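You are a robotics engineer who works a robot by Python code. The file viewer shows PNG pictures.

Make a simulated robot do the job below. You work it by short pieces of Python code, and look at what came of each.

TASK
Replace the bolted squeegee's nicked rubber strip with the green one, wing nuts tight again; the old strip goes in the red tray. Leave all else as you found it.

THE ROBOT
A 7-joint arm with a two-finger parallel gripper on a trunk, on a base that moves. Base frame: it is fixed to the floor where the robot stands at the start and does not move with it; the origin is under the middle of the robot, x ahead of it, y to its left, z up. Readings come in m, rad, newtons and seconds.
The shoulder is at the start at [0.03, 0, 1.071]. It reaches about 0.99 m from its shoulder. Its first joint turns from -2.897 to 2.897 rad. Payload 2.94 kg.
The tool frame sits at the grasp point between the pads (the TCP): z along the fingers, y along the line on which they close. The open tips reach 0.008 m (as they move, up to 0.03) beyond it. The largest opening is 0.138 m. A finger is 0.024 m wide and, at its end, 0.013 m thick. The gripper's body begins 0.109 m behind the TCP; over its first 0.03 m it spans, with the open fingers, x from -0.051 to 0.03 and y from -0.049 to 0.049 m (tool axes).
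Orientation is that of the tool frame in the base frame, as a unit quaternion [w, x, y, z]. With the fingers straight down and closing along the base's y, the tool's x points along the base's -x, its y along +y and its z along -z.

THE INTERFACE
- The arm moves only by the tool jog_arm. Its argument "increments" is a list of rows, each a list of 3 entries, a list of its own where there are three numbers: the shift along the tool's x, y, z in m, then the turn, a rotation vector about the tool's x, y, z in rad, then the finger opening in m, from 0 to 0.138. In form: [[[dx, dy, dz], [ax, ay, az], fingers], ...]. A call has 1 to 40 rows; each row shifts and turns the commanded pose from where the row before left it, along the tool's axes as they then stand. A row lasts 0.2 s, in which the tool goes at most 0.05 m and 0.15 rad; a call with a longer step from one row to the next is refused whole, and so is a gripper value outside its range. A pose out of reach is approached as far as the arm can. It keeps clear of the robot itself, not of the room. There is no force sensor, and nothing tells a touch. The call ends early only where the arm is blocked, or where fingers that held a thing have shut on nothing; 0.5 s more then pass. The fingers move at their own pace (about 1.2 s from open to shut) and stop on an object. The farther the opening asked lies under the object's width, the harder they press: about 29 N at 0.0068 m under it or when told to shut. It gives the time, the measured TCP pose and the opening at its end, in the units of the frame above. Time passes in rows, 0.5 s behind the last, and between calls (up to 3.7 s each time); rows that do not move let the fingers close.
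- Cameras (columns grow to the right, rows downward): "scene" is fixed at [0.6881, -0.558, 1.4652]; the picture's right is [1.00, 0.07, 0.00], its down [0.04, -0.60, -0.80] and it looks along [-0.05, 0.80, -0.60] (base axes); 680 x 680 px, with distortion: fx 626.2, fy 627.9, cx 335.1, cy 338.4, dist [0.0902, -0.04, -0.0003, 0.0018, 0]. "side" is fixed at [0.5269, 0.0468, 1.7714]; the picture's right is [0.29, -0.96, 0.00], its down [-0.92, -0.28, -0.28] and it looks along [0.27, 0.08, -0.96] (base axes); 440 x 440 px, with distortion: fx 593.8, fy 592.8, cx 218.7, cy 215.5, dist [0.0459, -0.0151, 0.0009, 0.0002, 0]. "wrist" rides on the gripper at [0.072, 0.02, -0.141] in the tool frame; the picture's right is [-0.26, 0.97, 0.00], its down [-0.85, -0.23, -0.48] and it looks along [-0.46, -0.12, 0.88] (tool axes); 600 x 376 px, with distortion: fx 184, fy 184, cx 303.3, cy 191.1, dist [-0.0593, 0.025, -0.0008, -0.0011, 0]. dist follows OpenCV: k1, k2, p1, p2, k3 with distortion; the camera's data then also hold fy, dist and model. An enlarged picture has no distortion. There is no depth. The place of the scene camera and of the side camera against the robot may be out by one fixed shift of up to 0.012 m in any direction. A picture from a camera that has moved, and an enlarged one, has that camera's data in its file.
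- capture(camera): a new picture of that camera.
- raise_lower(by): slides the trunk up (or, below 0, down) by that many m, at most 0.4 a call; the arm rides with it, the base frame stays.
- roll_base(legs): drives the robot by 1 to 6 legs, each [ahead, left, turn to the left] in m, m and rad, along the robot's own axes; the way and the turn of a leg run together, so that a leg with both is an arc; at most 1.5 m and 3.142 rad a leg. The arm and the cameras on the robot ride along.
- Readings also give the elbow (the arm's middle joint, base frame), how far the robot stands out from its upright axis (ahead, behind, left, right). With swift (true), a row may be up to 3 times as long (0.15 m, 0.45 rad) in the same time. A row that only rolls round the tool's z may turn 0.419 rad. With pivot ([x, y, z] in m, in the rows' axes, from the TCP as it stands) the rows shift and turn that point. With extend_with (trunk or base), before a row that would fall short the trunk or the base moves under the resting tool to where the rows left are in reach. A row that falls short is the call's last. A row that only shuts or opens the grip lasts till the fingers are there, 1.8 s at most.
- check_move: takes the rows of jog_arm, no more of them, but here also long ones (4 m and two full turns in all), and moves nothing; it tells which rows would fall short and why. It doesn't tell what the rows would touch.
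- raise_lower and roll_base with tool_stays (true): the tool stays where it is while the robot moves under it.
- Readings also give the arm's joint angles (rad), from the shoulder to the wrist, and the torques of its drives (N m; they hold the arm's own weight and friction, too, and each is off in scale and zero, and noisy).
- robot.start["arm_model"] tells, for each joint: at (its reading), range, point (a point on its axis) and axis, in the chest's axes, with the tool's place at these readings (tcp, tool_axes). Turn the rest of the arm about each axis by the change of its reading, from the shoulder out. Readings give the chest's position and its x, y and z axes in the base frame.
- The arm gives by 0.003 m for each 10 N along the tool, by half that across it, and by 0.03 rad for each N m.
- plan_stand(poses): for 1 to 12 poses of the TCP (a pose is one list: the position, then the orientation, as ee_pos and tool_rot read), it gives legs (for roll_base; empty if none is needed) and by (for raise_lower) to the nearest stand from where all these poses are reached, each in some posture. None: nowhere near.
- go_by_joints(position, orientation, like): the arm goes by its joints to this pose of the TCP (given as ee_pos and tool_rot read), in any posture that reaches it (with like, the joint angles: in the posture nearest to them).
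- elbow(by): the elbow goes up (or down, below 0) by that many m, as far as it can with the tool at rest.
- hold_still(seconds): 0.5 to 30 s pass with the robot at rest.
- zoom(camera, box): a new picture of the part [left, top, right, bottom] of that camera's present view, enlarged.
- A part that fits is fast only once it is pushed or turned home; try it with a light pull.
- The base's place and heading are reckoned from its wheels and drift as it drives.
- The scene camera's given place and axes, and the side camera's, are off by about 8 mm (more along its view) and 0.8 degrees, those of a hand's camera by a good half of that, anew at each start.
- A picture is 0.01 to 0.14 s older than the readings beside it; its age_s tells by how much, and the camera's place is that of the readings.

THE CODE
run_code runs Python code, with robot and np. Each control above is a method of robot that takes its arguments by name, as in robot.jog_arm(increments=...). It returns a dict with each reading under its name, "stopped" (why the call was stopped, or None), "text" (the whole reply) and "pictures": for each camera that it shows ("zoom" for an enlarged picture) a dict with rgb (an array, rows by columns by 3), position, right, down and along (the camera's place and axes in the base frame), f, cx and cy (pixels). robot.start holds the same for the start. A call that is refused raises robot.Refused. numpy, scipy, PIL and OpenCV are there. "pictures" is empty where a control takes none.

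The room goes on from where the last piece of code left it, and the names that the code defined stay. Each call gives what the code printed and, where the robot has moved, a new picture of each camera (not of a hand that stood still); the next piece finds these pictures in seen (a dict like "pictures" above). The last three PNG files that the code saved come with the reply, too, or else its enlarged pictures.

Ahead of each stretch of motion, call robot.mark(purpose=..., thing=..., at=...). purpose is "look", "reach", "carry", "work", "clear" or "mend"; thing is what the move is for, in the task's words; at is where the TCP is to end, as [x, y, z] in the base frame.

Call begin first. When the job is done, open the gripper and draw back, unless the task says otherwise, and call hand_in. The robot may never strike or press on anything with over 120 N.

Request:
begin()

```text
The code runs in /workdir/runs/start0.
time: 0.0
ee_pos: [0.4044, -0.0504, 1.0822]
tool_rot: [0.0, 0.0, 1.0, 0.0]
finger_gap: 0.1382
joint angles: [0.112, 0.002, -0.021, 1.885, 0.0, 1.255, -0.133]
joint torques: [-0.32, -10.08, 0.76, -8.65, -0.04, -0.17, 0.01]
elbow: [0.0637, -0.0079, 1.4302]
trunk travel left (down, up): [-0.291, 0.163]
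robot x, y, heading: [0.0011, -0.0023, 0.002]
stands out: [0.456, 0.283, 0.283, 0.283]
chest position: [0.0012, -0.0005, 1.0699]
chest axes: [[1.0, 0.0, 0.0], [0.0, 1.0, 0.0], [0.0, 0.0, 1.0]]
at 0 s; pictures: scene, wrist, side
```

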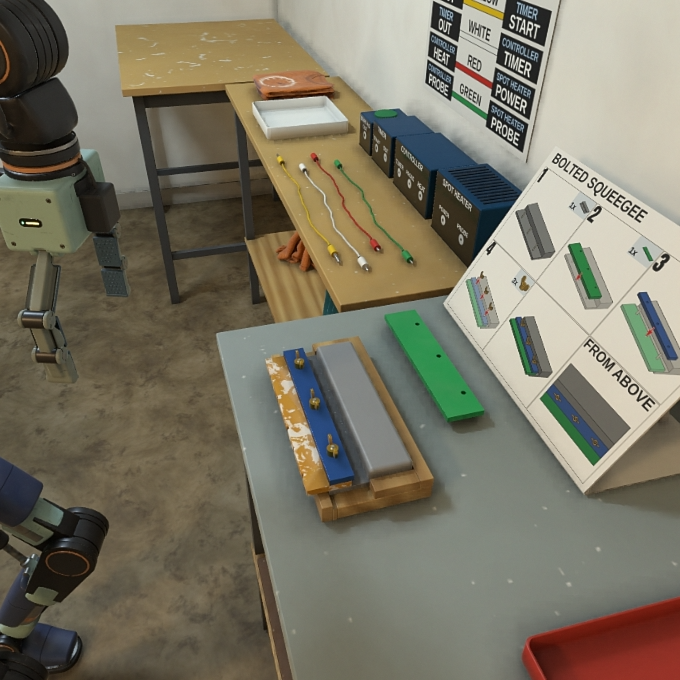

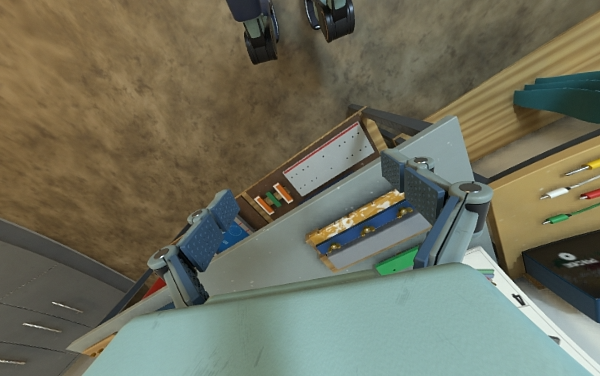

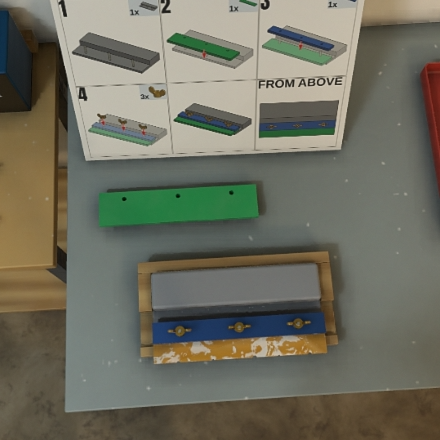

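```python
import json
print(robot.start.keys())
print(robot.start["arm_model"])
for k,v in robot.start["pictures"].items():
    print(k,{a:b for a,b in v.items() if a!='rgb'})
from PIL import Image
def Z(cam,box,name):
    r=robot.zoom(camera=cam,box=box)
    p=r["pictures"]["zoom"]
    Image.fromarray(p["rgb"]).save(name+".png")
    print(name,p["rgb"].shape,{a:b for a,b in p.items() if a!='rgb'})
    return p
z1=Z("side",[125,200,355,430],"z1")
z2=Z("scene",[250,320,460,530],"z2")
z3=Z("scene",[430,140,680,500],"z3")
```

```text
dict_keys(['stopped', 'text', 'time', 'ee_pos', 'tool_rot', 'finger_gap', 'joint angles', 'joint torques', 'elbow', 'trunk travel left (down, up)', 'robot x, y, heading', 'stands out', 'chest position', 'chest axes', 'pictures', 'arm_model'])
{'at': [0.1117, 0.00227, -0.02059, 1.88513, 0.0, 1.25402, -0.13247], 'range': [[-2.86234, 2.86234], [-1.46608, 2.05949], [-2.56563, 2.56563], [0.03491, 2.56563], [-2.86234, 2.86234], [-2.00713, 2.00713], [-3.00197, 3.00197]], 'point': [[0.03, 0.0, -0.14], [0.03, 0.0, 0.0], [0.0303, 0.0, 0.108], [0.0647, -0.0046, 0.3599], [0.1808, -0.0201, 0.3575], [0.405, -0.0499, 0.2834], [0.405, -0.0499, 0.2134]], 'axis': [[0.0, 0.0, -1.0], [0.1115, 0.9938, 0.0], [0.0023, -0.0003, 1.0], [0.1319, 0.9913, 0.0], [0.942, -0.1254, -0.3114], [0.132, 0.9913, 0.0], [0.0, 0.0, -1.0]], 'slides': [False, False, False, False, False, False, False], 'tcp': [0.405, -0.0499, 0.0114], 'tool_axes': [[-1.0, -0.0001, 0.0], [-0.0001, 1.0, 0.0], [0.0, 0.0, -1.0]]}
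scene {'position': array([ 0.6881, -0.558 ,  1.4652]), 'right': array([0.9978, 0.0668, 0.    ]), 'down': array([ 0.0404, -0.6027, -0.7969]), 'along': array([-0.0533,  0.7951, -0.6041]), 'f': 626.2, 'cx': 335.1, 'cy': 338.4, 'fy': 627.9, 'dist': array([ 0.0902, -0.04  , -0.0003,  0.0018,  0.    ]), 'model': 'radial', 'age_s': 0.079}
wrist {'position': array([ 0.333 , -0.0318,  1.223 ]), 'right': array([ 2.617e-01,  9.652e-01, -9.000e-04]), 'down': array([ 0.849 , -0.2298,  0.4758]), 'along': array([ 0.459 , -0.1253, -0.8796]), 'f': 184.0, 'cx': 303.3, 'cy': 191.1, 'fy': 184.0, 'dist': array([-0.0593,  0.025 , -0.0008, -0.0011,  0.    ]), 'model': 'radial', 'age_s': 0.026}
side {'position': array([0.5269, 0.0468, 1.7714]), 'right': array([ 0.2868, -0.958 ,  0.    ]), 'down': array([-0.9205, -0.2756, -0.2771]), 'along': array([ 0.2654,  0.0795, -0.9608]), 'f': 593.8, 'cx': 218.7, 'cy': 215.5, 'fy': 592.8, 'dist': array([ 0.0459, -0.0151,  0.0009,  0.0002,  0.    ]), 'model': 'radial', 'age_s': 0.083}
z1 (440, 440, 3) {'position': array([0.5269, 0.0468, 1.7714]), 'right': array([ 0.2868, -0.958 ,  0.    ]), 'down': array([-0.9205, -0.2756, -0.2771]), 'along': array([ 0.2654,  0.0795, -0.9608]), 'f': 1138.5, 'cx': 179.3, 'cy': 30.2, 'age_s': 0.083}
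z2 (680, 680, 3) {'position': array([ 0.6881, -0.558 ,  1.4652]), 'right': array([0.9978, 0.0668, 0.    ]), 'down': array([ 0.0404, -0.6027, -0.7969]), 'along': array([-0.0533,  0.7951, -0.6041]), 'f': 2034.5, 'cx': 276.1, 'cy': 61.8, 'age_s': 0.079}
z3 (680, 680, 3) {'position': array([ 0.6881, -0.558 ,  1.4652]), 'right': array([0.9978, 0.0668, 0.    ]), 'down': array([ 0.0404, -0.6027, -0.7969]), 'along': array([-0.0533,  0.7951, -0.6041]), 'f': 1197.5, 'cx': 35.2, 'cy': 374.1, 'age_s': 0.079}
at 0 s; pictures: z1.png, z2.png, z3.png
```

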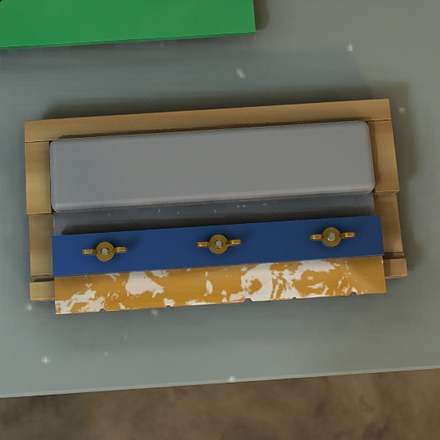

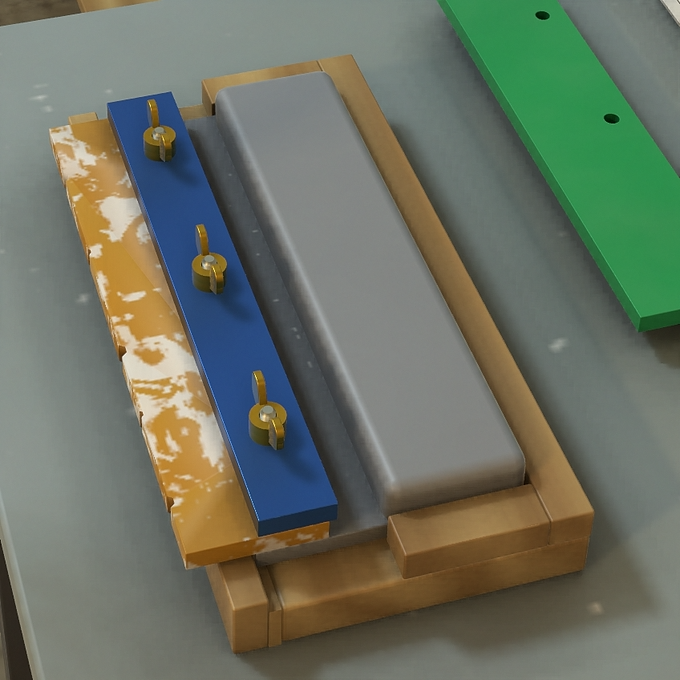

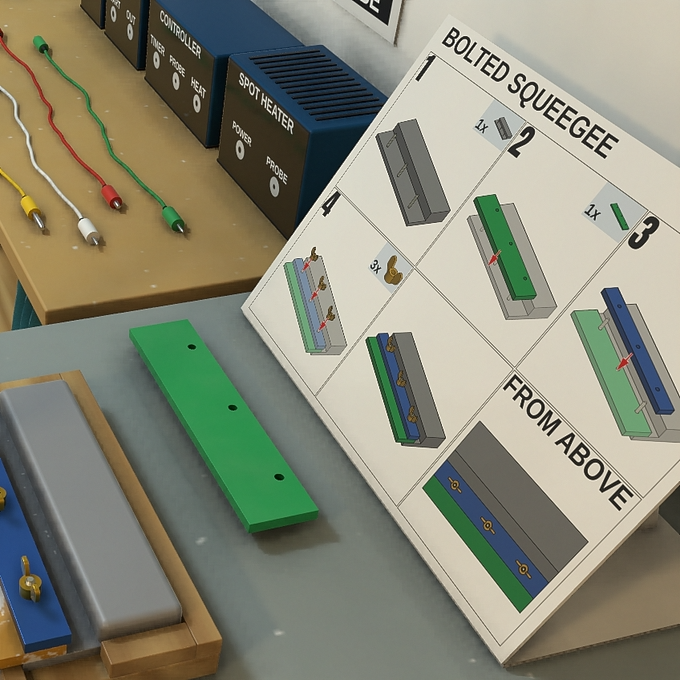

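```python
z4=Z("side",[45,0,365,165],"z4")
z5=Z("scene",[270,400,383,513],"z5")
z6=Z("scene",[375,305,500,430],"z6")
```

```text
z4 (440, 440, 3) {'position': array([0.5269, 0.0468, 1.7714]), 'right': array([ 0.2868, -0.958 ,  0.    ]), 'down': array([-0.9205, -0.2756, -0.2771]), 'along': array([ 0.2654,  0.0795, -0.9608]), 'f': 819.3, 'cx': 238.6, 'cy': 310.1, 'age_s': 0.083}
z5 (680, 680, 3) {'position': array([ 0.6881, -0.558 ,  1.4652]), 'right': array([0.9978, 0.0668, 0.    ]), 'down': array([ 0.0404, -0.6027, -0.7969]), 'along': array([-0.0533,  0.7951, -0.6041]), 'f': 3773.7, 'cx': 391.9, 'cy': -366.2, 'age_s': 0.079}
z6 (680, 680, 3) {'position': array([ 0.6881, -0.558 ,  1.4652]), 'right': array([0.9978, 0.0668, 0.    ]), 'down': array([ 0.0404, -0.6027, -0.7969]), 'along': array([-0.0533,  0.7951, -0.6041]), 'f': 3421.7, 'cx': -215.8, 'cy': 181.9, 'age_s': 0.079}
at 0 s; pictures: z4.png, z5.png, z6.png
```

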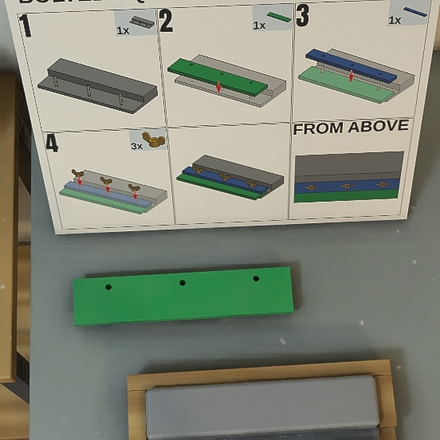

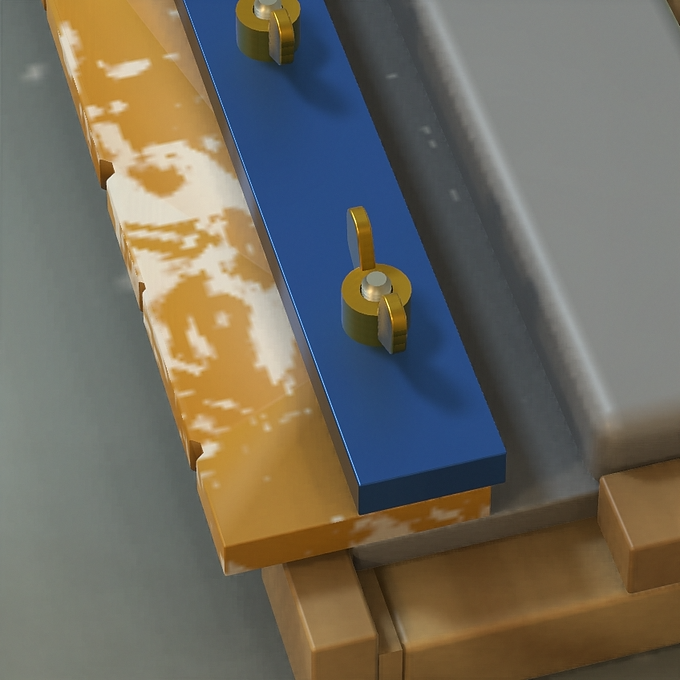

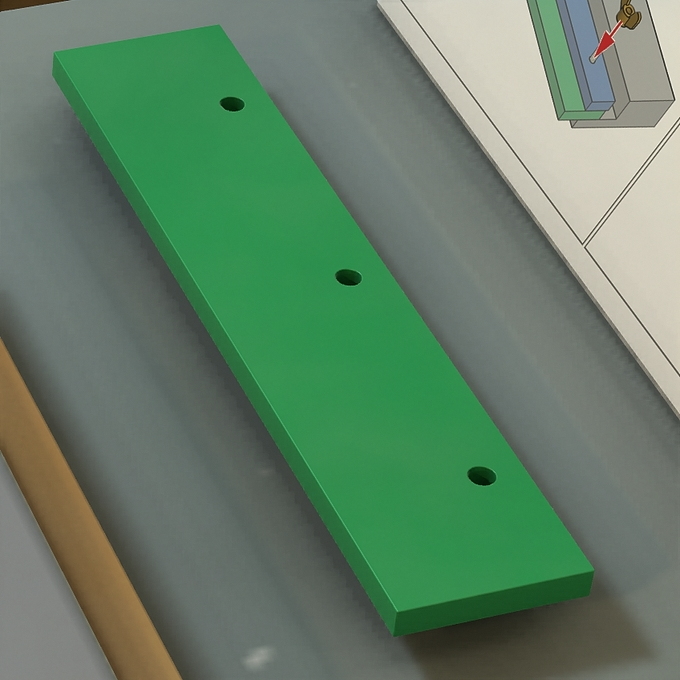

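```python
import cv2
from scipy.spatial.transform import Rotation as Rot
from scipy.optimize import least_squares
np.set_printoptions(precision=4,suppress=True,linewidth=160)
def Z(cam,box,name=None,up=1):
    r=robot.zoom(camera=cam,box=box)
    p=r["pictures"]["zoom"]
    if name:
        im=Image.fromarray(p["rgb"])
        if up!=1: im=im.resize((im.width*up,im.height*up),Image.BICUBIC)
        im.save(name+".png")
    return p
def camR(p):
    R=np.array([p['right'],p['down'],p['along']],float).T
    U,_,V=np.linalg.svd(R); return U@V
def K(p): return np.array([[p['f'],0,p['cx']],[0,p.get('fy',p['f']),p['cy']],[0,0,1.]])
def ray(p,uv):
    d=np.array(p.get('dist',np.zeros(5)),float)
    xy=cv2.undistortPointsIter(np.array([[uv]],float),K(p),d,None,None,(3,50,1e-9))[0,0] if hasattr(cv2,'undistortPointsIter') else cv2.undistortPoints(np.array([[uv]],float),K(p),d)[0,0]
    v=camR(p)@np.array([xy[0],xy[1],1]); return np.array(p['position'],float),v/np.linalg.norm(v)
def proj(p,X):
    X=np.atleast_2d(np.array(X,float)); c=(X-p['position'])@camR(p)
    d=np.array(p.get('dist',np.zeros(5)),float)
    return cv2.projectPoints(c,np.zeros(3),np.zeros(3),K(p),d)[0][:,0]
def tri(*obs):
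    A=np.zeros((3,3));b=np.zeros(3);rs=[]
    for p,uv in obs:
        o,v=ray(p,uv);M=np.eye(3)-np.outer(v,v);A+=M;b+=M@o;rs.append((o,M))
    X=np.linalg.solve(A,b); return X,[round(float(np.linalg.norm(M@(X-o))),4) for o,M in rs]
def onz(p,uv,z):
    o,v=ray(p,uv); return o+v*(z-o[2])/v[2]
s1=Z("side",[140,295,214,369],"s1",2)
s2=Z("side",[270,290,344,364],"s2",2)
s3=Z("side",[90,120,270,300],"s3",2)
```

```text
at 0 s; pictures: s1.png, s2.png, s3.png
```

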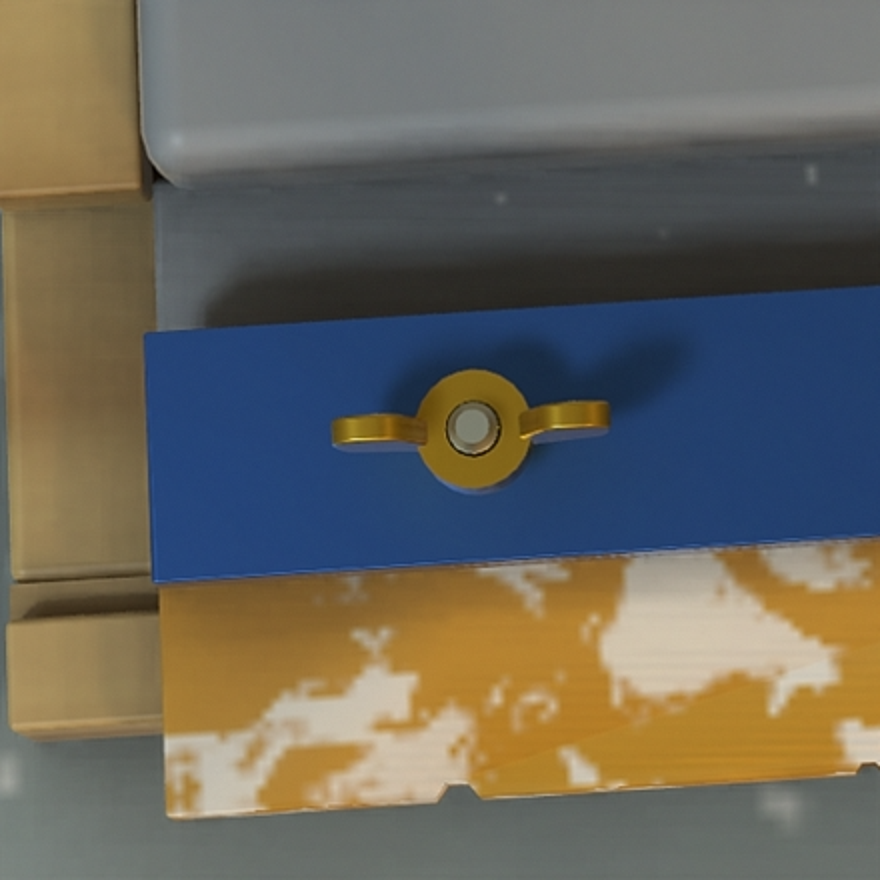

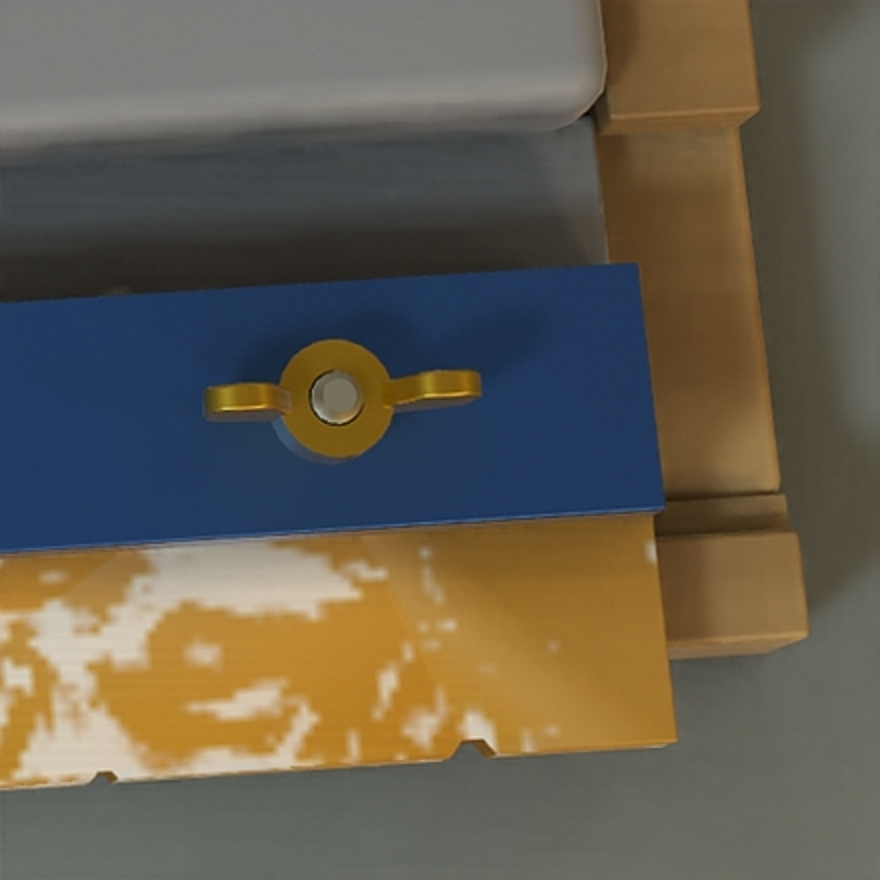

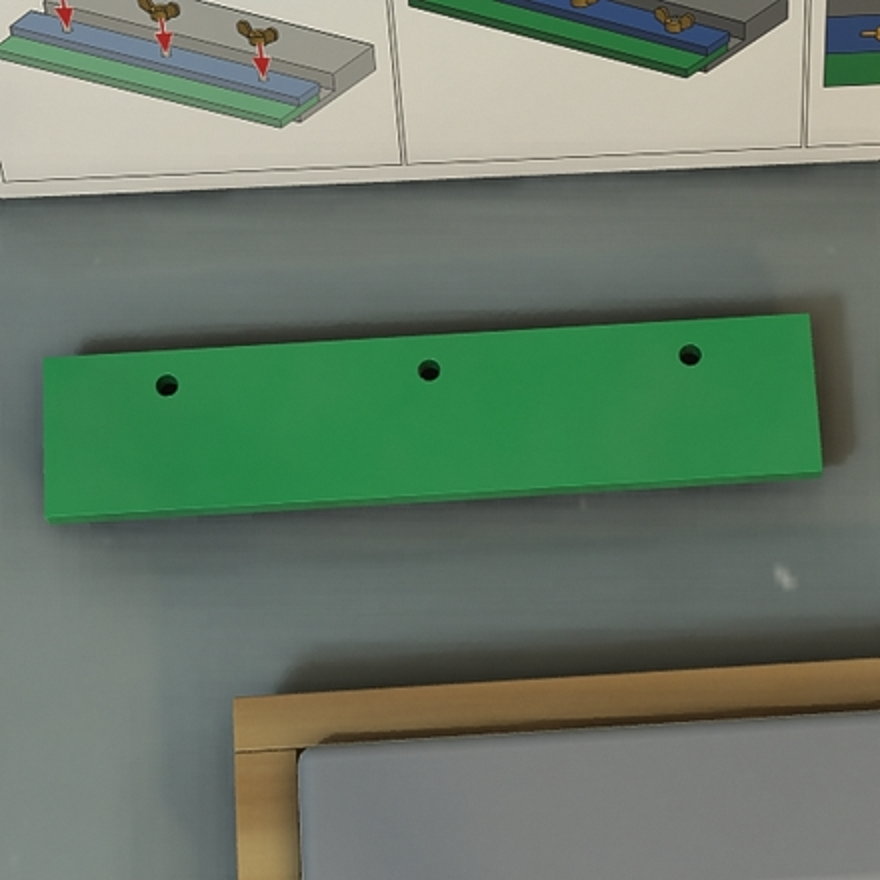

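```python
h=lambda u,v:(u/2-.25,v/2-.25)
pts={
'stud1':((s1,h(472,427)),(z2,(158.5,131))),
'stud2':((z1,(218.7,243.7)),(z2,(208.5,259))),
'stud3':((s2,h(337.5,396)),(z5,(376,279))),
'bar_FR':((s2,h(664,508)),(z5,(358,486))),
'bar_BR':((s2,h(638,263)),(z5,(505,454))),
'bar_FL':((s1,h(153,582)),(z2,(107,102))),
'bar_BL':((s1,h(144,333)),(z2,(171,92))),
'old_FR':((s2,h(677,741)),(z5,(224,546))),
'old_FL':((s1,h(166,818)),(z2,(50,128))),
'g_BL':((s3,h(44,358)),(z6,(219,25))),
'g_FL':((s3,h(45,516)),(z6,(53,53))),
'g_FR':((s3,h(823,471)),(z6,(398,612))),
'g_BR':((s3,h(809,313)),(z6,(594,570))),
'g_h1':((s3,h(167,385)),(z6,(232,104))),
'g_h2':((s3,h(429,370)),(z6,(348.5,277.5))),
'g_h3':((s3,h(690.5,354.5)),(z6,(482,476))),
'cr_BR':((z1,(389,98.5)),(z2,(594,511))),
'cr_BL':((s3,h(234,698)),(z2,(352,55))),
'tab_FL':((robot.start['pictures']['side'],(65.5,411)),(robot.start['pictures']['scene'],(216,333))),
'spot':((s3,h(784,577)),(z6,(259,658))),
'spot2':((z1,(401.5,108.5)),(z2,(596,608))),
}
P={}
for k,o in pts.items():
    P[k],e=tri(*o);print(k,P[k],e)
```

```text
stud1 [0.588  0.1233 0.9065] [0.0032, 0.0032]
stud2 [0.6176 0.0428 0.907 ] [0.003, 0.003]
stud3 [ 0.6471 -0.037   0.9066] [0.003, 0.003]
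bar_FR [ 0.6468 -0.0797  0.8947] [0.0027, 0.0027]
bar_BR [ 0.6748 -0.0696  0.8944] [0.0027, 0.0027]
bar_FL [0.5603 0.1558 0.8955] [0.0035, 0.0035]
bar_BL [0.5883 0.1664 0.8943] [0.0034, 0.0034]
old_FR [ 0.6214 -0.089   0.8862] [0.0029, 0.0029]
old_FL [0.5347 0.1466 0.8864] [0.0039, 0.0039]
g_BL [0.7606 0.3167 0.867 ] [0.0031, 0.0031]
g_FL [0.7099 0.298  0.8672] [0.0029, 0.0029]
g_FR [0.7962 0.0612 0.8679] [0.0028, 0.0028]
g_BR [0.8469 0.0801 0.8675] [0.0025, 0.0025]
g_h1 [0.7632 0.2748 0.8673] [0.0029, 0.0029]
g_h2 [0.7926 0.1942 0.8673] [0.0028, 0.0028]
g_h3 [0.822  0.1135 0.8676] [0.0026, 0.0026]
cr_BR [ 0.7689 -0.0562  0.8821] [0.0026, 0.0026]
cr_BL [0.6691 0.2177 0.8807] [0.0034, 0.0034]
tab_FL [0.4344 0.2533 0.8494] [0.0032, 0.0032]
spot [0.7639 0.0641 0.8469] [0.0028, 0.0028]
spot2 [ 0.7725 -0.0722  0.8472] [0.0021, 0.0021]
at 0 s; pictures: none, as the robot has not moved
```

```python
t1=Z("scene",[500,500,680,680],"t1")
t2=Z("side",[220,30,440,250],"t2",2)
g1=Z("scene",[0,215,175,390],"g1")
```

```text
at 0 s; pictures: t1.png, t2.png, g1.png
```

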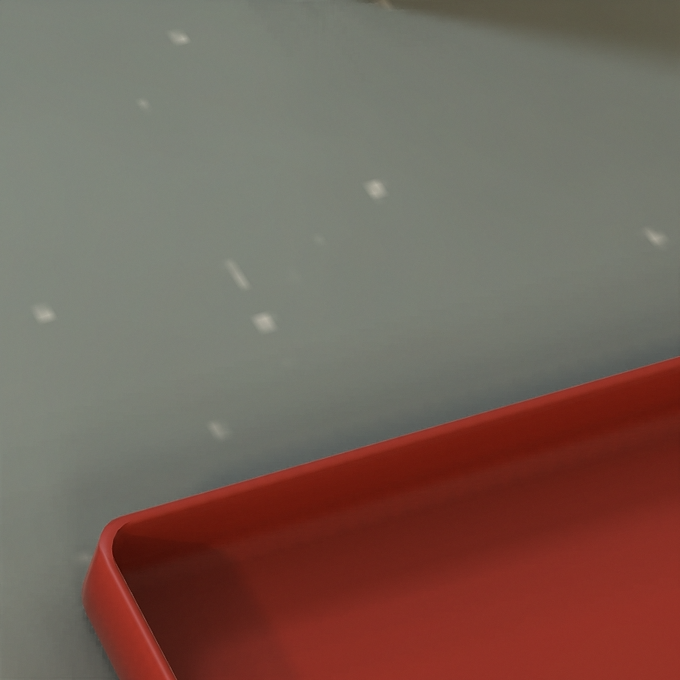

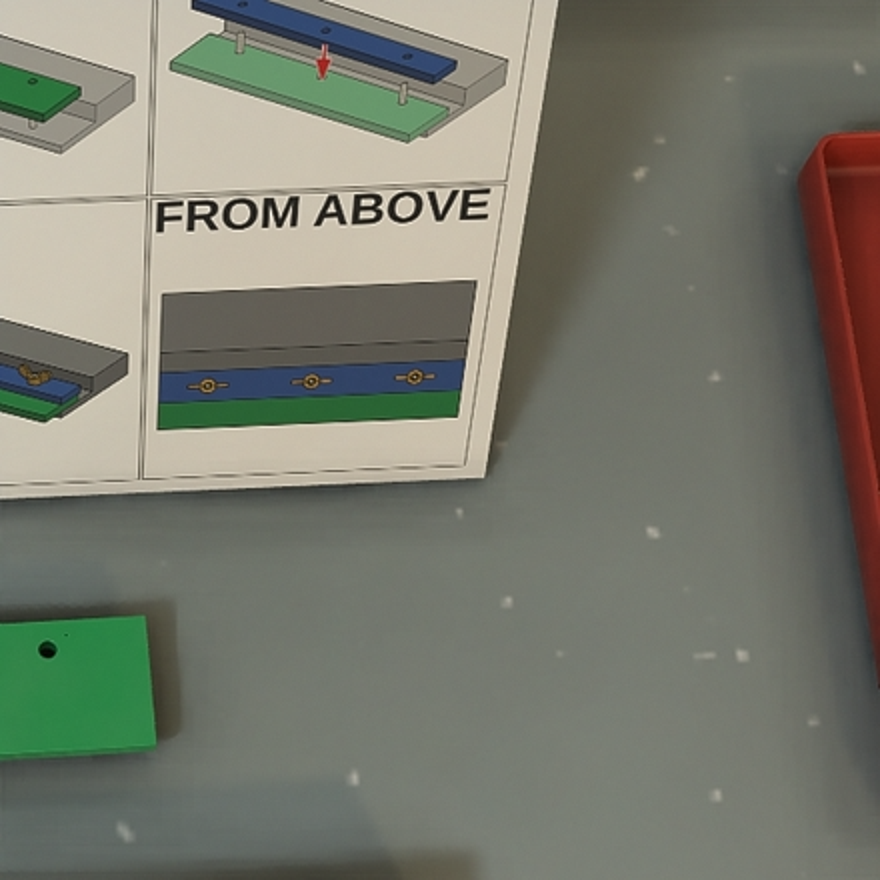

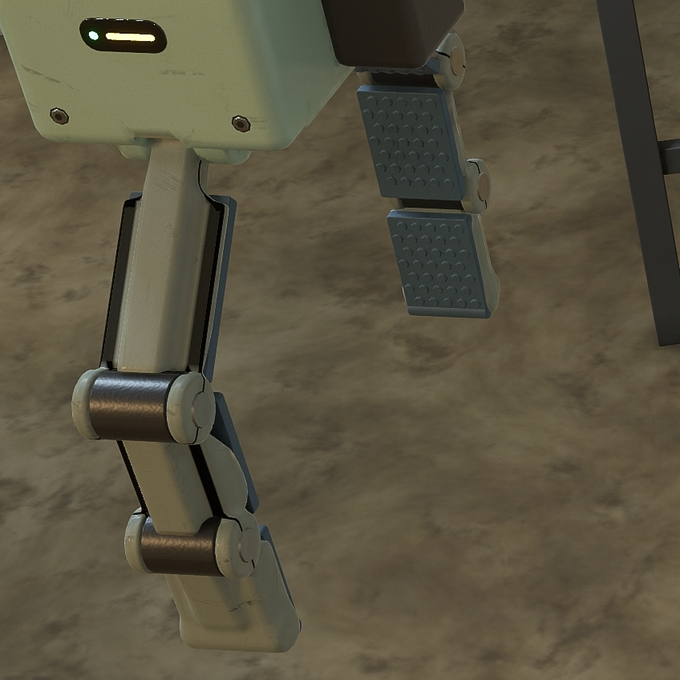

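```python
S0=robot.start['pictures']
for a,b in [((742,655),(264,322)),((654,532),(375,188)),((507,602),(178,37)),((716,795),(43,313)),((715,376),(655,237)),((813,721),(218,430))]:
    print(tri((t2,h(*a)),(t1,b)))
# table frame
eu=P['stud3']-P['stud1'];eu[2]=0;print(np.linalg.norm(eu));eu/=np.linalg.norm(eu)
ev=np.array([-eu[1],eu[0],0]);print(eu,ev,np.degrees(np.arctan2(ev[1],ev[0])))
O=P['stud2'].copy();O[2]=0
uv=lambda X:np.array([(X-O)@eu,(X-O)@ev,X[2]])
for k in P: print(k,uv(P[k]))
for z in (0.865,0.875,0.885):
    print(z,uv(onz(t1,(100,525),z)),uv(onz(t1,(678,358),z)),uv(onz(t2,h(820,135),z)),uv(onz(t2,h(879,500),z)))
print('sheet',uv(onz(t2,h(485,477),.848)),uv(onz(S0['side'],(85,160),.848)))
print('robot',uv(np.zeros(3)))
```

```text
(array([ 0.9075, -0.1579,  0.8465]), [0.002, 0.002])
(array([ 0.9496, -0.1119,  0.8467]), [0.0019, 0.0019])
(array([ 0.9024, -0.0604,  0.8464]), [0.0021, 0.0021])
(array([ 0.8461, -0.1597,  0.8472]), [0.0021, 0.0021])
(array([ 1.0269, -0.122 ,  0.8451]), [0.0018, 0.0018])
(array([ 0.888 , -0.1912,  0.8465]), [0.002, 0.002])
0.17078402733640288
[ 0.3459 -0.9383  0.    ] [0.9383 0.3459 0.    ] 20.236973826142155
stud1 [-0.0857  0.0001  0.9065]
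stud2 [0.    0.    0.907]
stud3 [0.0851 0.0001 0.9066]
bar_FR [ 0.1251 -0.0149  0.8947]
bar_BR [0.1253 0.0148 0.8944]
bar_FL [-0.1258 -0.0147  0.8955]
bar_BL [-0.126   0.0152  0.8943]
old_FR [ 0.125  -0.042   0.8862]
old_FL [-0.126  -0.0418  0.8864]
g_BL [-0.2074  0.2289  0.867 ]
g_FL [-0.2075  0.1748  0.8672]
g_FR [0.0446 0.174  0.8679]
g_BR [0.0444 0.228  0.8675]
g_h1 [-0.1673  0.2168  0.8673]
g_h2 [-0.0815  0.2166  0.8673]
g_h3 [0.0044 0.2162 0.8676]
cr_BR [0.1453 0.1077 0.8821]
cr_BL [-0.1463  0.1088  0.8807]
tab_FL [-0.2609 -0.099   0.8494]
spot [0.0307 0.1446 0.8469]
spot2 [0.1616 0.1055 0.8472]
0.865 [0.3356 0.123  0.865 ] [0.3384 0.2949 0.865 ] [0.3495 0.4252 0.865 ] [0.3471 0.2575 0.865 ]
0.875 [0.3398 0.1186 0.875 ] [0.3425 0.2876 0.875 ] [0.3453 0.4196 0.875 ] [0.3429 0.2537 0.875 ]
0.885 [0.344  0.1142 0.885 ] [0.3467 0.2803 0.885 ] [0.341 0.414 0.885] [0.3387 0.25   0.885 ]
sheet [0.1918 0.2843 0.848 ] [-0.234   0.2917  0.848 ]
robot [-0.1734 -0.5943  0.    ]
at 0 s; pictures: none, as the robot has not moved
```

```python
w0a=Z("wrist",[0,130,260,376],"w0a")
w0b=Z("wrist",[295,170,445,290],"w0b")
w0c=Z("wrist",[200,0,400,200],"w0c")
W=lambda u,v,z:O+u*eu+v*ev+np.array([0,0,z])
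th0=np.arctan2(ev[1],ev[0])
R0=np.diag([-1.,1,-1])
def Rt(psi): return Rot.from_euler('z',th0+np.radians(psi)).as_matrix()@R0
def q_of(R):
    q=Rot.from_matrix(R).as_quat(); return [q[3],q[0],q[1],q[2]]
def R_of(q): return Rot.from_quat([q[1],q[2],q[3],q[0]]).as_matrix()
poses=[list(W(-.085,0,.93))+q_of(Rt(-90)),list(W(-.085,0,.93))+q_of(Rt(90)),list(W(.085,0,.93))+q_of(Rt(-90)),list(W(.085,0,.93))+q_of(Rt(90)),
 list(W(-.0815,.2,.88))+q_of(Rt(90)),list(W(.41,.269,.88))+q_of(Rt(0)),list(W(.41,.269,.96))+q_of(Rt(0))]
poses=[[float(x) for x in p] for p in poses]
print(robot.plan_stand(poses=poses)['text'])
for px in [(0,219),(65,250),(135,284),(150,275),(350,110)]:
    X=onz(S0['wrist'],px,0);print(px,X,uv(X))
print(proj(g1,[[.4044-.012,-.0504+.069,1.0822-.008],[.4044+.012,-.0504+.069,1.0822-.008]]))
```

```text
legs: None
by: None
(0, 219) [ 0.5829 -2.6358  0.    ] [ 2.5013 -0.9592  0.    ]
(65, 250) [ 0.9973 -2.5327  0.    ] [ 2.5479 -0.5346  0.    ]
(135, 284) [ 1.6075 -2.2814  0.    ] [2.5232 0.1248 0.    ]
(150, 275) [ 1.5199 -2.0214  0.    ] [2.2489 0.1326 0.    ]
(350, 110) [0.4977 0.2213 0.    ] [-0.2089 -0.0507  0.    ]
[[409.7225 313.2487]
 [491.1074 316.3083]]
at 0 s; pictures: scene, wrist, side, w0a.png, w0b.png, w0c.png
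```

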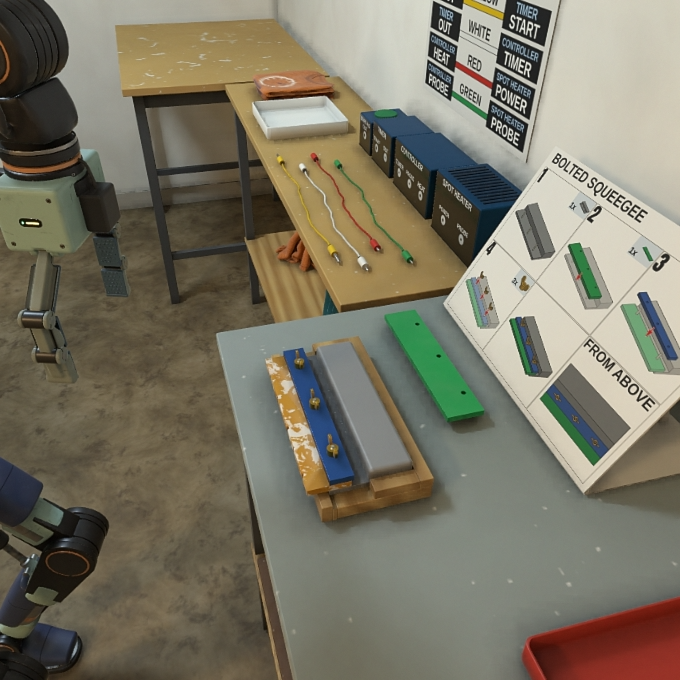

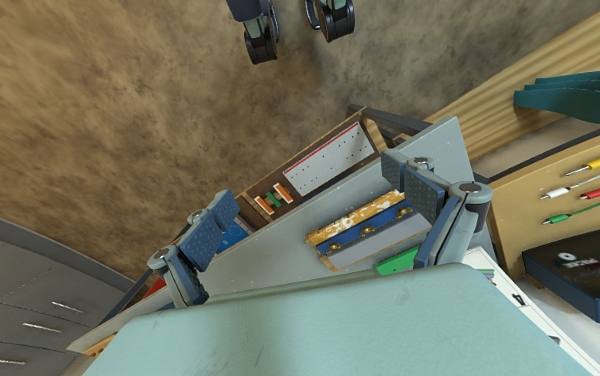

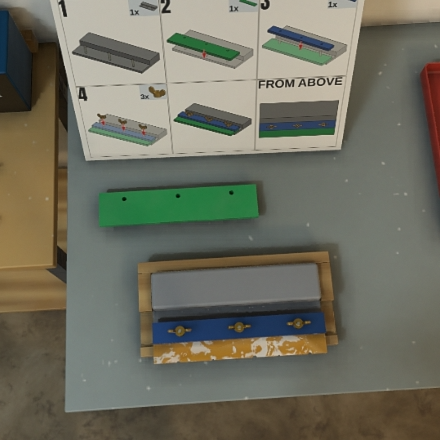

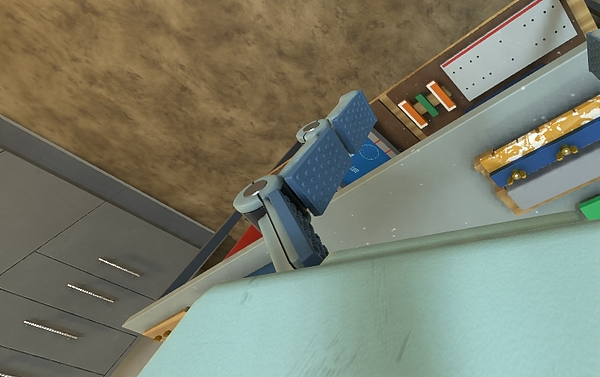

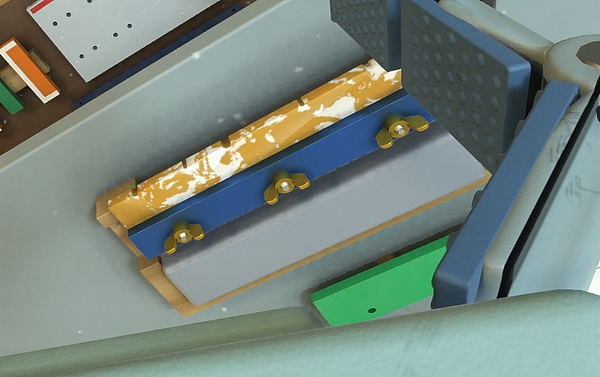

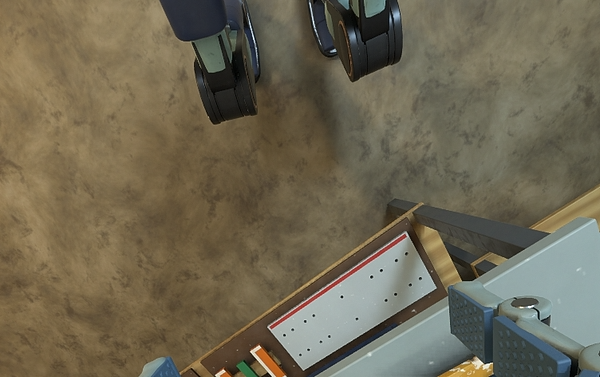

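```python
def pose(u,v,z,psi): return [float(x) for x in list(W(u,v,z))+q_of(Rt(psi))]
for name,ps in [('nuts',poses[:4]),('nuts+green',poses[:5]),('green',poses[4:5]),('tray',poses[5:]),('nuts+tray',poses[:4]+poses[5:]),
   ('all2',poses[:5]+[pose(.39,.225,.88,0),pose(.39,.225,.94,0)]),('all3',poses[:5]+[pose(.39,.17,.88,0)])]:
    r=robot.plan_stand(poses=ps);print(name,r['legs'],r['by'])
for px in [(122,327),(255,268),(240,278),(185,312)]:
    print(px,uv(onz(w0a,px,.85)))
```

```text
nuts [[0.075, 0.0, 0.0]] 0.0
nuts+green [[0.225, 0.0, 0.0]] 0.0
green [[0.225, 0.0, 0.0]] 0.0
tray [[0.375, -0.45, 0.0]] 0.1
nuts+tray [[0.375, -0.45, 0.0]] 0.1
all2 [[0.3, -0.225, 0.0]] 0.1
all3 [[0.3, -0.225, 0.0]] 0.0
(122, 327) [ 1.3737 -0.0851  0.85  ]
(255, 268) [ 0.7876 -0.0394  0.85  ]
(240, 278) [ 0.8563 -0.0351  0.85  ]
(185, 312) [ 1.1352 -0.0248  0.85  ]
at 0 s; pictures: scene, wrist, side
```

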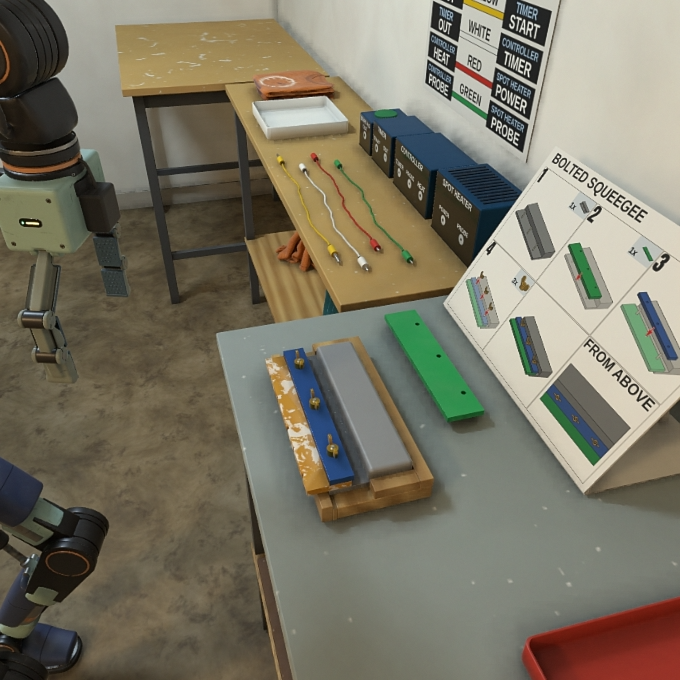

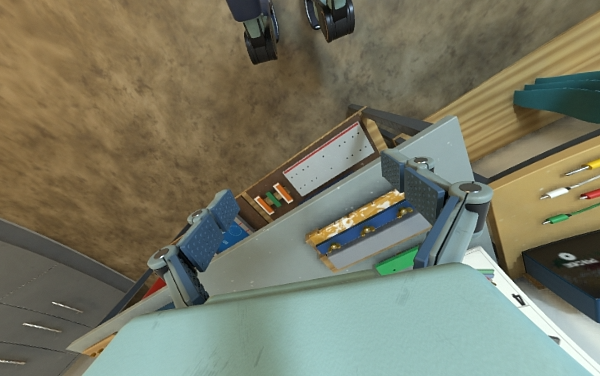

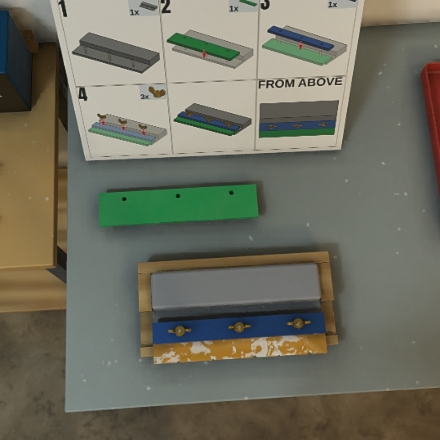

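```python
print('knee',tri((w0c,(372,70)),(S0['scene'],(100,530))))
B=W(.19,-.41,0)[:2]; th=th0
al=Rot.from_euler('z',-th/2).as_matrix()[:2,:2]@B/np.sinc(th/2/np.pi)
print(B,al)
endtcp=np.r_[B,0]+Rot.from_euler('z',th).as_matrix()@np.array([.405,-.05,1.082])
robot.mark(purpose="reach",thing="wing nut",at=[float(x) for x in endtcp])
r=robot.roll_base(legs=[[float(al[0]),float(al[1]),float(th)]])
print(r['text'])
last=r
```

```text
knee (array([0.2104, 0.1211, 0.4905]), [0.0045, 0.0045])
[ 0.2986 -0.2772] [ 0.2465 -0.3271]
time: 3.5
ee_pos: [0.692, -0.1786, 1.0829]
tool_rot: [-0.001, -0.177, 0.984, 0.0]
finger_gap: 0.1382
joint angles: [0.112, 0.002, -0.021, 1.885, 0.0, 1.255, -0.133]
joint torques: [-0.44, -10.49, 0.81, -8.41, -0.09, -0.27, 0.04]
elbow: [0.3561, -0.254, 1.4323]
trunk travel left (down, up): [-0.291, 0.163]
robot x, y, heading: [0.2982, -0.2755, 0.351]
stands out: [0.456, 0.283, 0.283, 0.283]
chest position: [0.2966, -0.2741, 1.0715]
chest axes: [[0.9379, 0.3468, 0.0002], [-0.3468, 0.9379, -0.0001], [-0.0002, 0.0001, 1.0]]
at 4 s; pictures: scene, wrist, side
```

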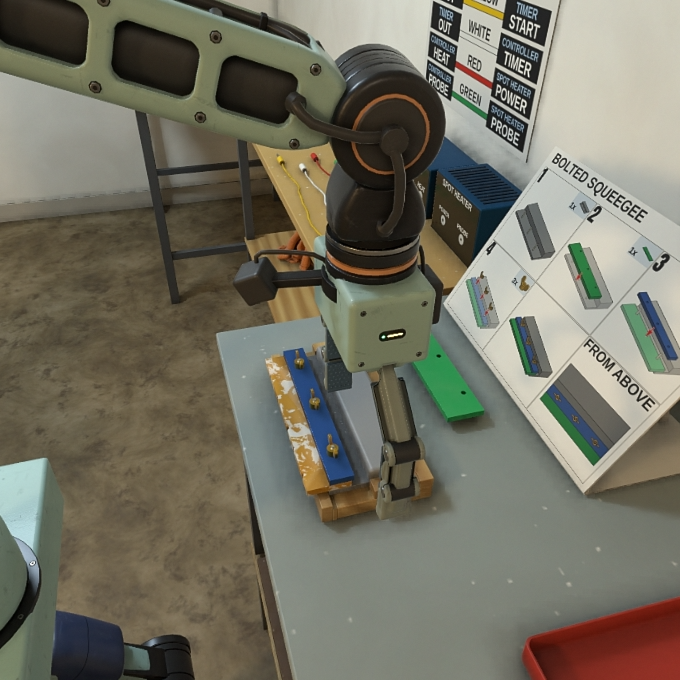

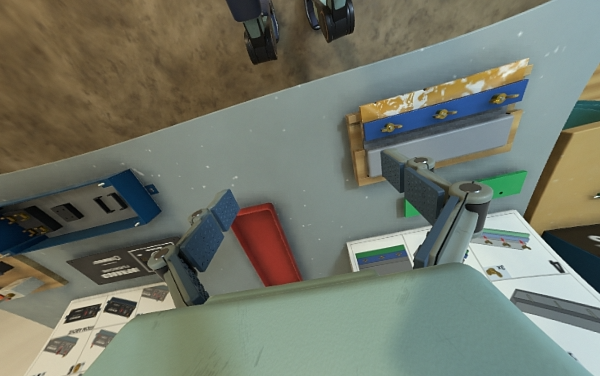

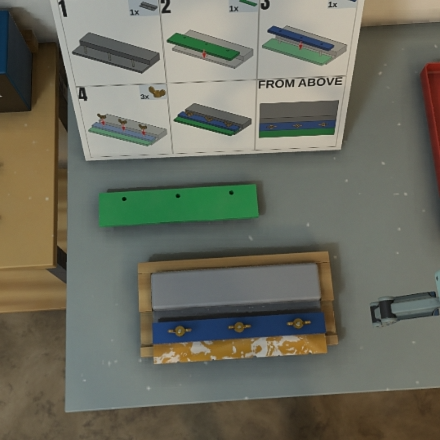

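```python
print({k:v for k,v in last.items() if k not in('text','pictures')})
w1a=Z("wrist",[200,185,340,295],"w1a",2)
w1b=Z("wrist",[340,50,545,180],"w1b",2)
print({a:b for a,b in w1b.items() if a!='rgb'})
g2=Z("scene",[290,350,460,520],"g2")
```

```text
{'stopped': None, 'time': 3.5, 'ee_pos': [0.692, -0.1786, 1.0829], 'tool_rot': [-0.001, -0.177, 0.984, 0.0], 'finger_gap': 0.1382, 'joint angles': [0.112, 0.002, -0.021, 1.885, 0.0, 1.255, -0.133], 'joint torques': [-0.44, -10.49, 0.81, -8.41, -0.09, -0.27, 0.04], 'elbow': [0.3561, -0.254, 1.4323], 'trunk travel left (down, up)': [-0.291, 0.163], 'robot x, y, heading': [0.2982, -0.2755, 0.351], 'stands out': [0.456, 0.283, 0.283, 0.283], 'chest position': [0.2966, -0.2741, 1.0715], 'chest axes': [[0.9379, 0.3468, 0.0002], [-0.3468, 0.9379, -0.0001], [-0.0002, 0.0001, 1.0]]}
{'position': array([ 0.6181, -0.1883,  1.2229]), 'right': array([-0.0877,  0.9961, -0.0001]), 'down': array([0.8754, 0.077 , 0.4771]), 'along': array([ 0.4753,  0.0417, -0.8788]), 'f': 513.4, 'cx': -98.7, 'cy': 407.5, 'age_s': 0.047}
at 4 s; pictures: w1a.png, w1b.png, g2.png
```

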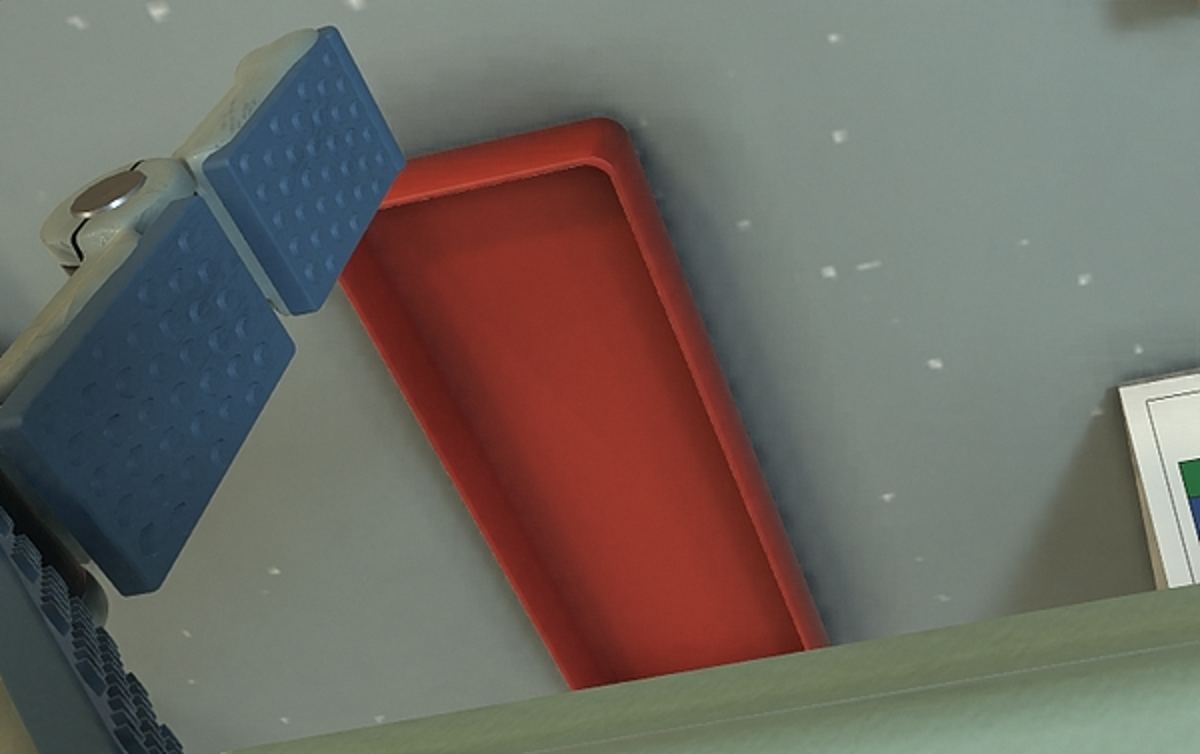

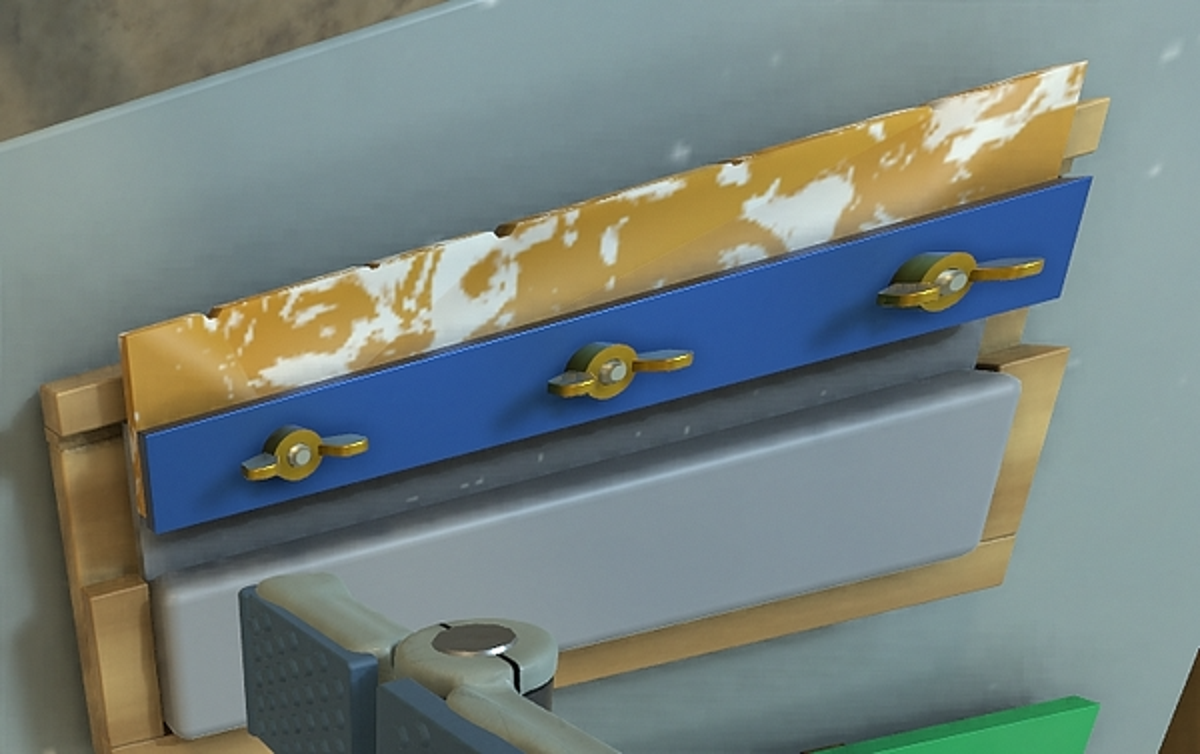

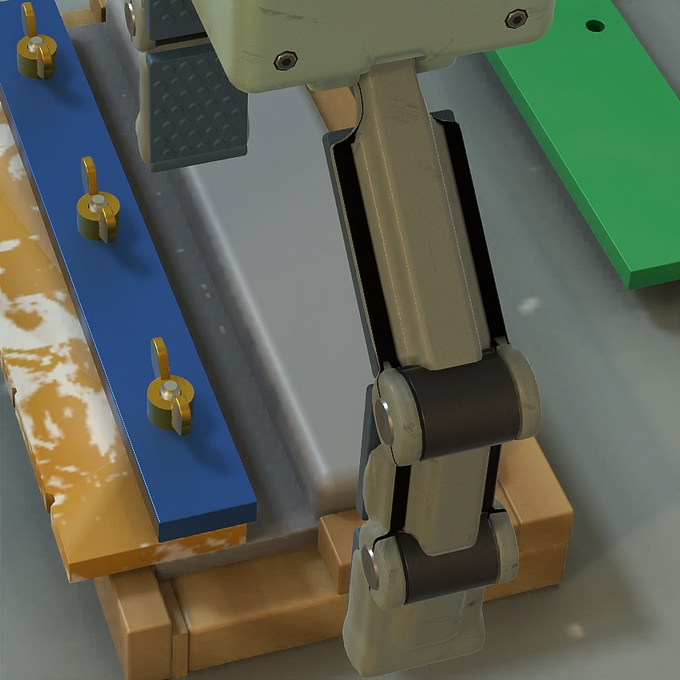

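```python
for px in [(610,160),(382,206),(341,280),(570,688),(810,648)]:
    print(px,uv(onz(w1a,h(*px),.877)))
for k,px in [('stud3',(301,456)),('stud2',(618,374)),('stud1',(958,282))]:
    print(k,uv(onz(w1b,h(*px),.9067)))
AM=robot.start['arm_model']
def fk(q):
    p=np.array(AM['tcp'],float);R=np.array(AM['tool_axes'],float).T
    for i in range(6,-1,-1):
        a=np.array(AM['axis'][i],float);a/=np.linalg.norm(a);c=np.array(AM['point'][i])
        M=Rot.from_rotvec(a*(q[i]-AM['at'][i])).as_matrix()
        p=c+M@(p-c);R=M@R
    return p,R
chP=np.array([.2975,-.2755,1.0708]);chR=Rot.from_euler('z',th0).as_matrix()
def fkw(q):
    p,R=fk(q);return chP+chR@p,chR@R
cmdP,cmdR=fkw(last['joint angles']);cmdR=Rt(0);cmdG=.138
print(cmdP,uv(cmdP))
LOG=[]
def rows_to(P0,R0_,G0,P1,R1,G1,v=.04,w=.13,n=None,gfirst=False):
    rv=Rot.from_matrix(R0_.T@R1).as_rotvec();d=np.linalg.norm(P1-P0)
    if n is None: n=int(max(1,np.ceil(d/v-1e-9),np.ceil(np.linalg.norm(rv)/w-1e-9)))
    rows=[];R=R0_.copy()
    for i in range(n):
        g=G1 if gfirst else G0+(G1-G0)*(i+1)/n
        dp=R.T@(P1-P0)/n;a=rv/n
        rows.append([[0. if abs(x)<1e-9 else float(x) for x in dp],[0. if abs(x)<1e-9 else float(x) for x in a],float(g)])
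        R=R@Rot.from_rotvec(a).as_matrix()
    return rows
class Path:
    def __init__(s): s.P=cmdP.copy();s.R=cmdR.copy();s.G=cmdG;s.rows=[]
    def to(s,P=None,R=None,G=None,**k):
        P=s.P if P is None else np.array(P,float);R=s.R if R is None else R;G=s.G if G is None else G
        k.setdefault('gfirst',True)
        s.rows+=rows_to(s.P,s.R,s.G,P,R,G,**k);s.P,s.R,s.G=P.copy(),R.copy(),G;return s
    def by(s,du=0,dv=0,dz=0,**k): return s.to(s.P+du*eu+dv*ev+np.array([0,0,dz]),**k)
    def wait(s,n=1): return s.to(n=n)
    def check(s): print(robot.check_move(increments=s.rows)['text']);return s
    def go(s,purpose=None,thing=None,**k):
        global cmdP,cmdR,cmdG,last
        if purpose: robot.mark(purpose=purpose,thing=thing,at=[float(x) for x in s.P])
        last=robot.jog_arm(increments=s.rows,**k)
        cmdP,cmdR,cmdG=s.P.copy(),s.R.copy(),s.G
        LOG.append((cmdP.copy(),cmdR.copy(),{a:b for a,b in last.items() if a not in('pictures',)}))
        rep();return last
def rep():
    r=last;p,R=fkw(r['joint angles'])
    e=Rot.from_matrix(R@cmdR.T).as_rotvec()
    print('t',r['time'],'STOP' if r['stopped'] else '',r['stopped'] or '','cmd',uv(cmdP),'fk-cmd mm',np.round((uv(p)-uv(cmdP))*1e3,1),'read-cmd',np.round((uv(np.array(r['ee_pos']))-uv(cmdP))*1e3,1),'rot err deg',np.round(np.degrees([e@eu,e@ev,e[2]]),2),'gap',r['finger_gap'])
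    print('   q',r['joint angles'],'tq',r['joint torques'],'chest',r['chest position'],r['trunk travel left (down, up)'])
Path().to(W(.0853,0,.975),Rt(-90),.02,w=.145).check().go("reach","right wing nut");
```

```text
(610, 160) [0.35   0.1267 0.877 ]
(382, 206) [0.4329 0.124  0.877 ]
(341, 280) [0.4612 0.1501 0.877 ]
(570, 688) [0.4659 0.3913 0.877 ]
(810, 648) [0.354  0.3927 0.877 ]
stud3 [0.0891 0.0084 0.9067]
stud2 [0.0013 0.0092 0.9067]
stud1 [-0.086   0.0089  0.9067]
[ 0.6946 -0.1825  1.0823] [ 0.2381 -0.0057  1.0823]
every row is in reach
t 6.1   cmd [ 0.0853 -0.      0.975 ] fk-cmd mm [-0.8  0.6 -0.2] read-cmd [-1.9  0.1 -0.1] rot err deg [-0.21 -0.21 -0.1 ] gap 0.0197
   q [-0.168, 0.159, 0.108, 2.028, -0.024, 0.96, 1.861] tq [-0.35, -12.57, 0.83, -7.64, 0.11, -0.26, -0.02] chest [0.2971, -0.2741, 1.0715] [-0.291, 0.163]
at 6 s; pictures: scene, wrist, side
```

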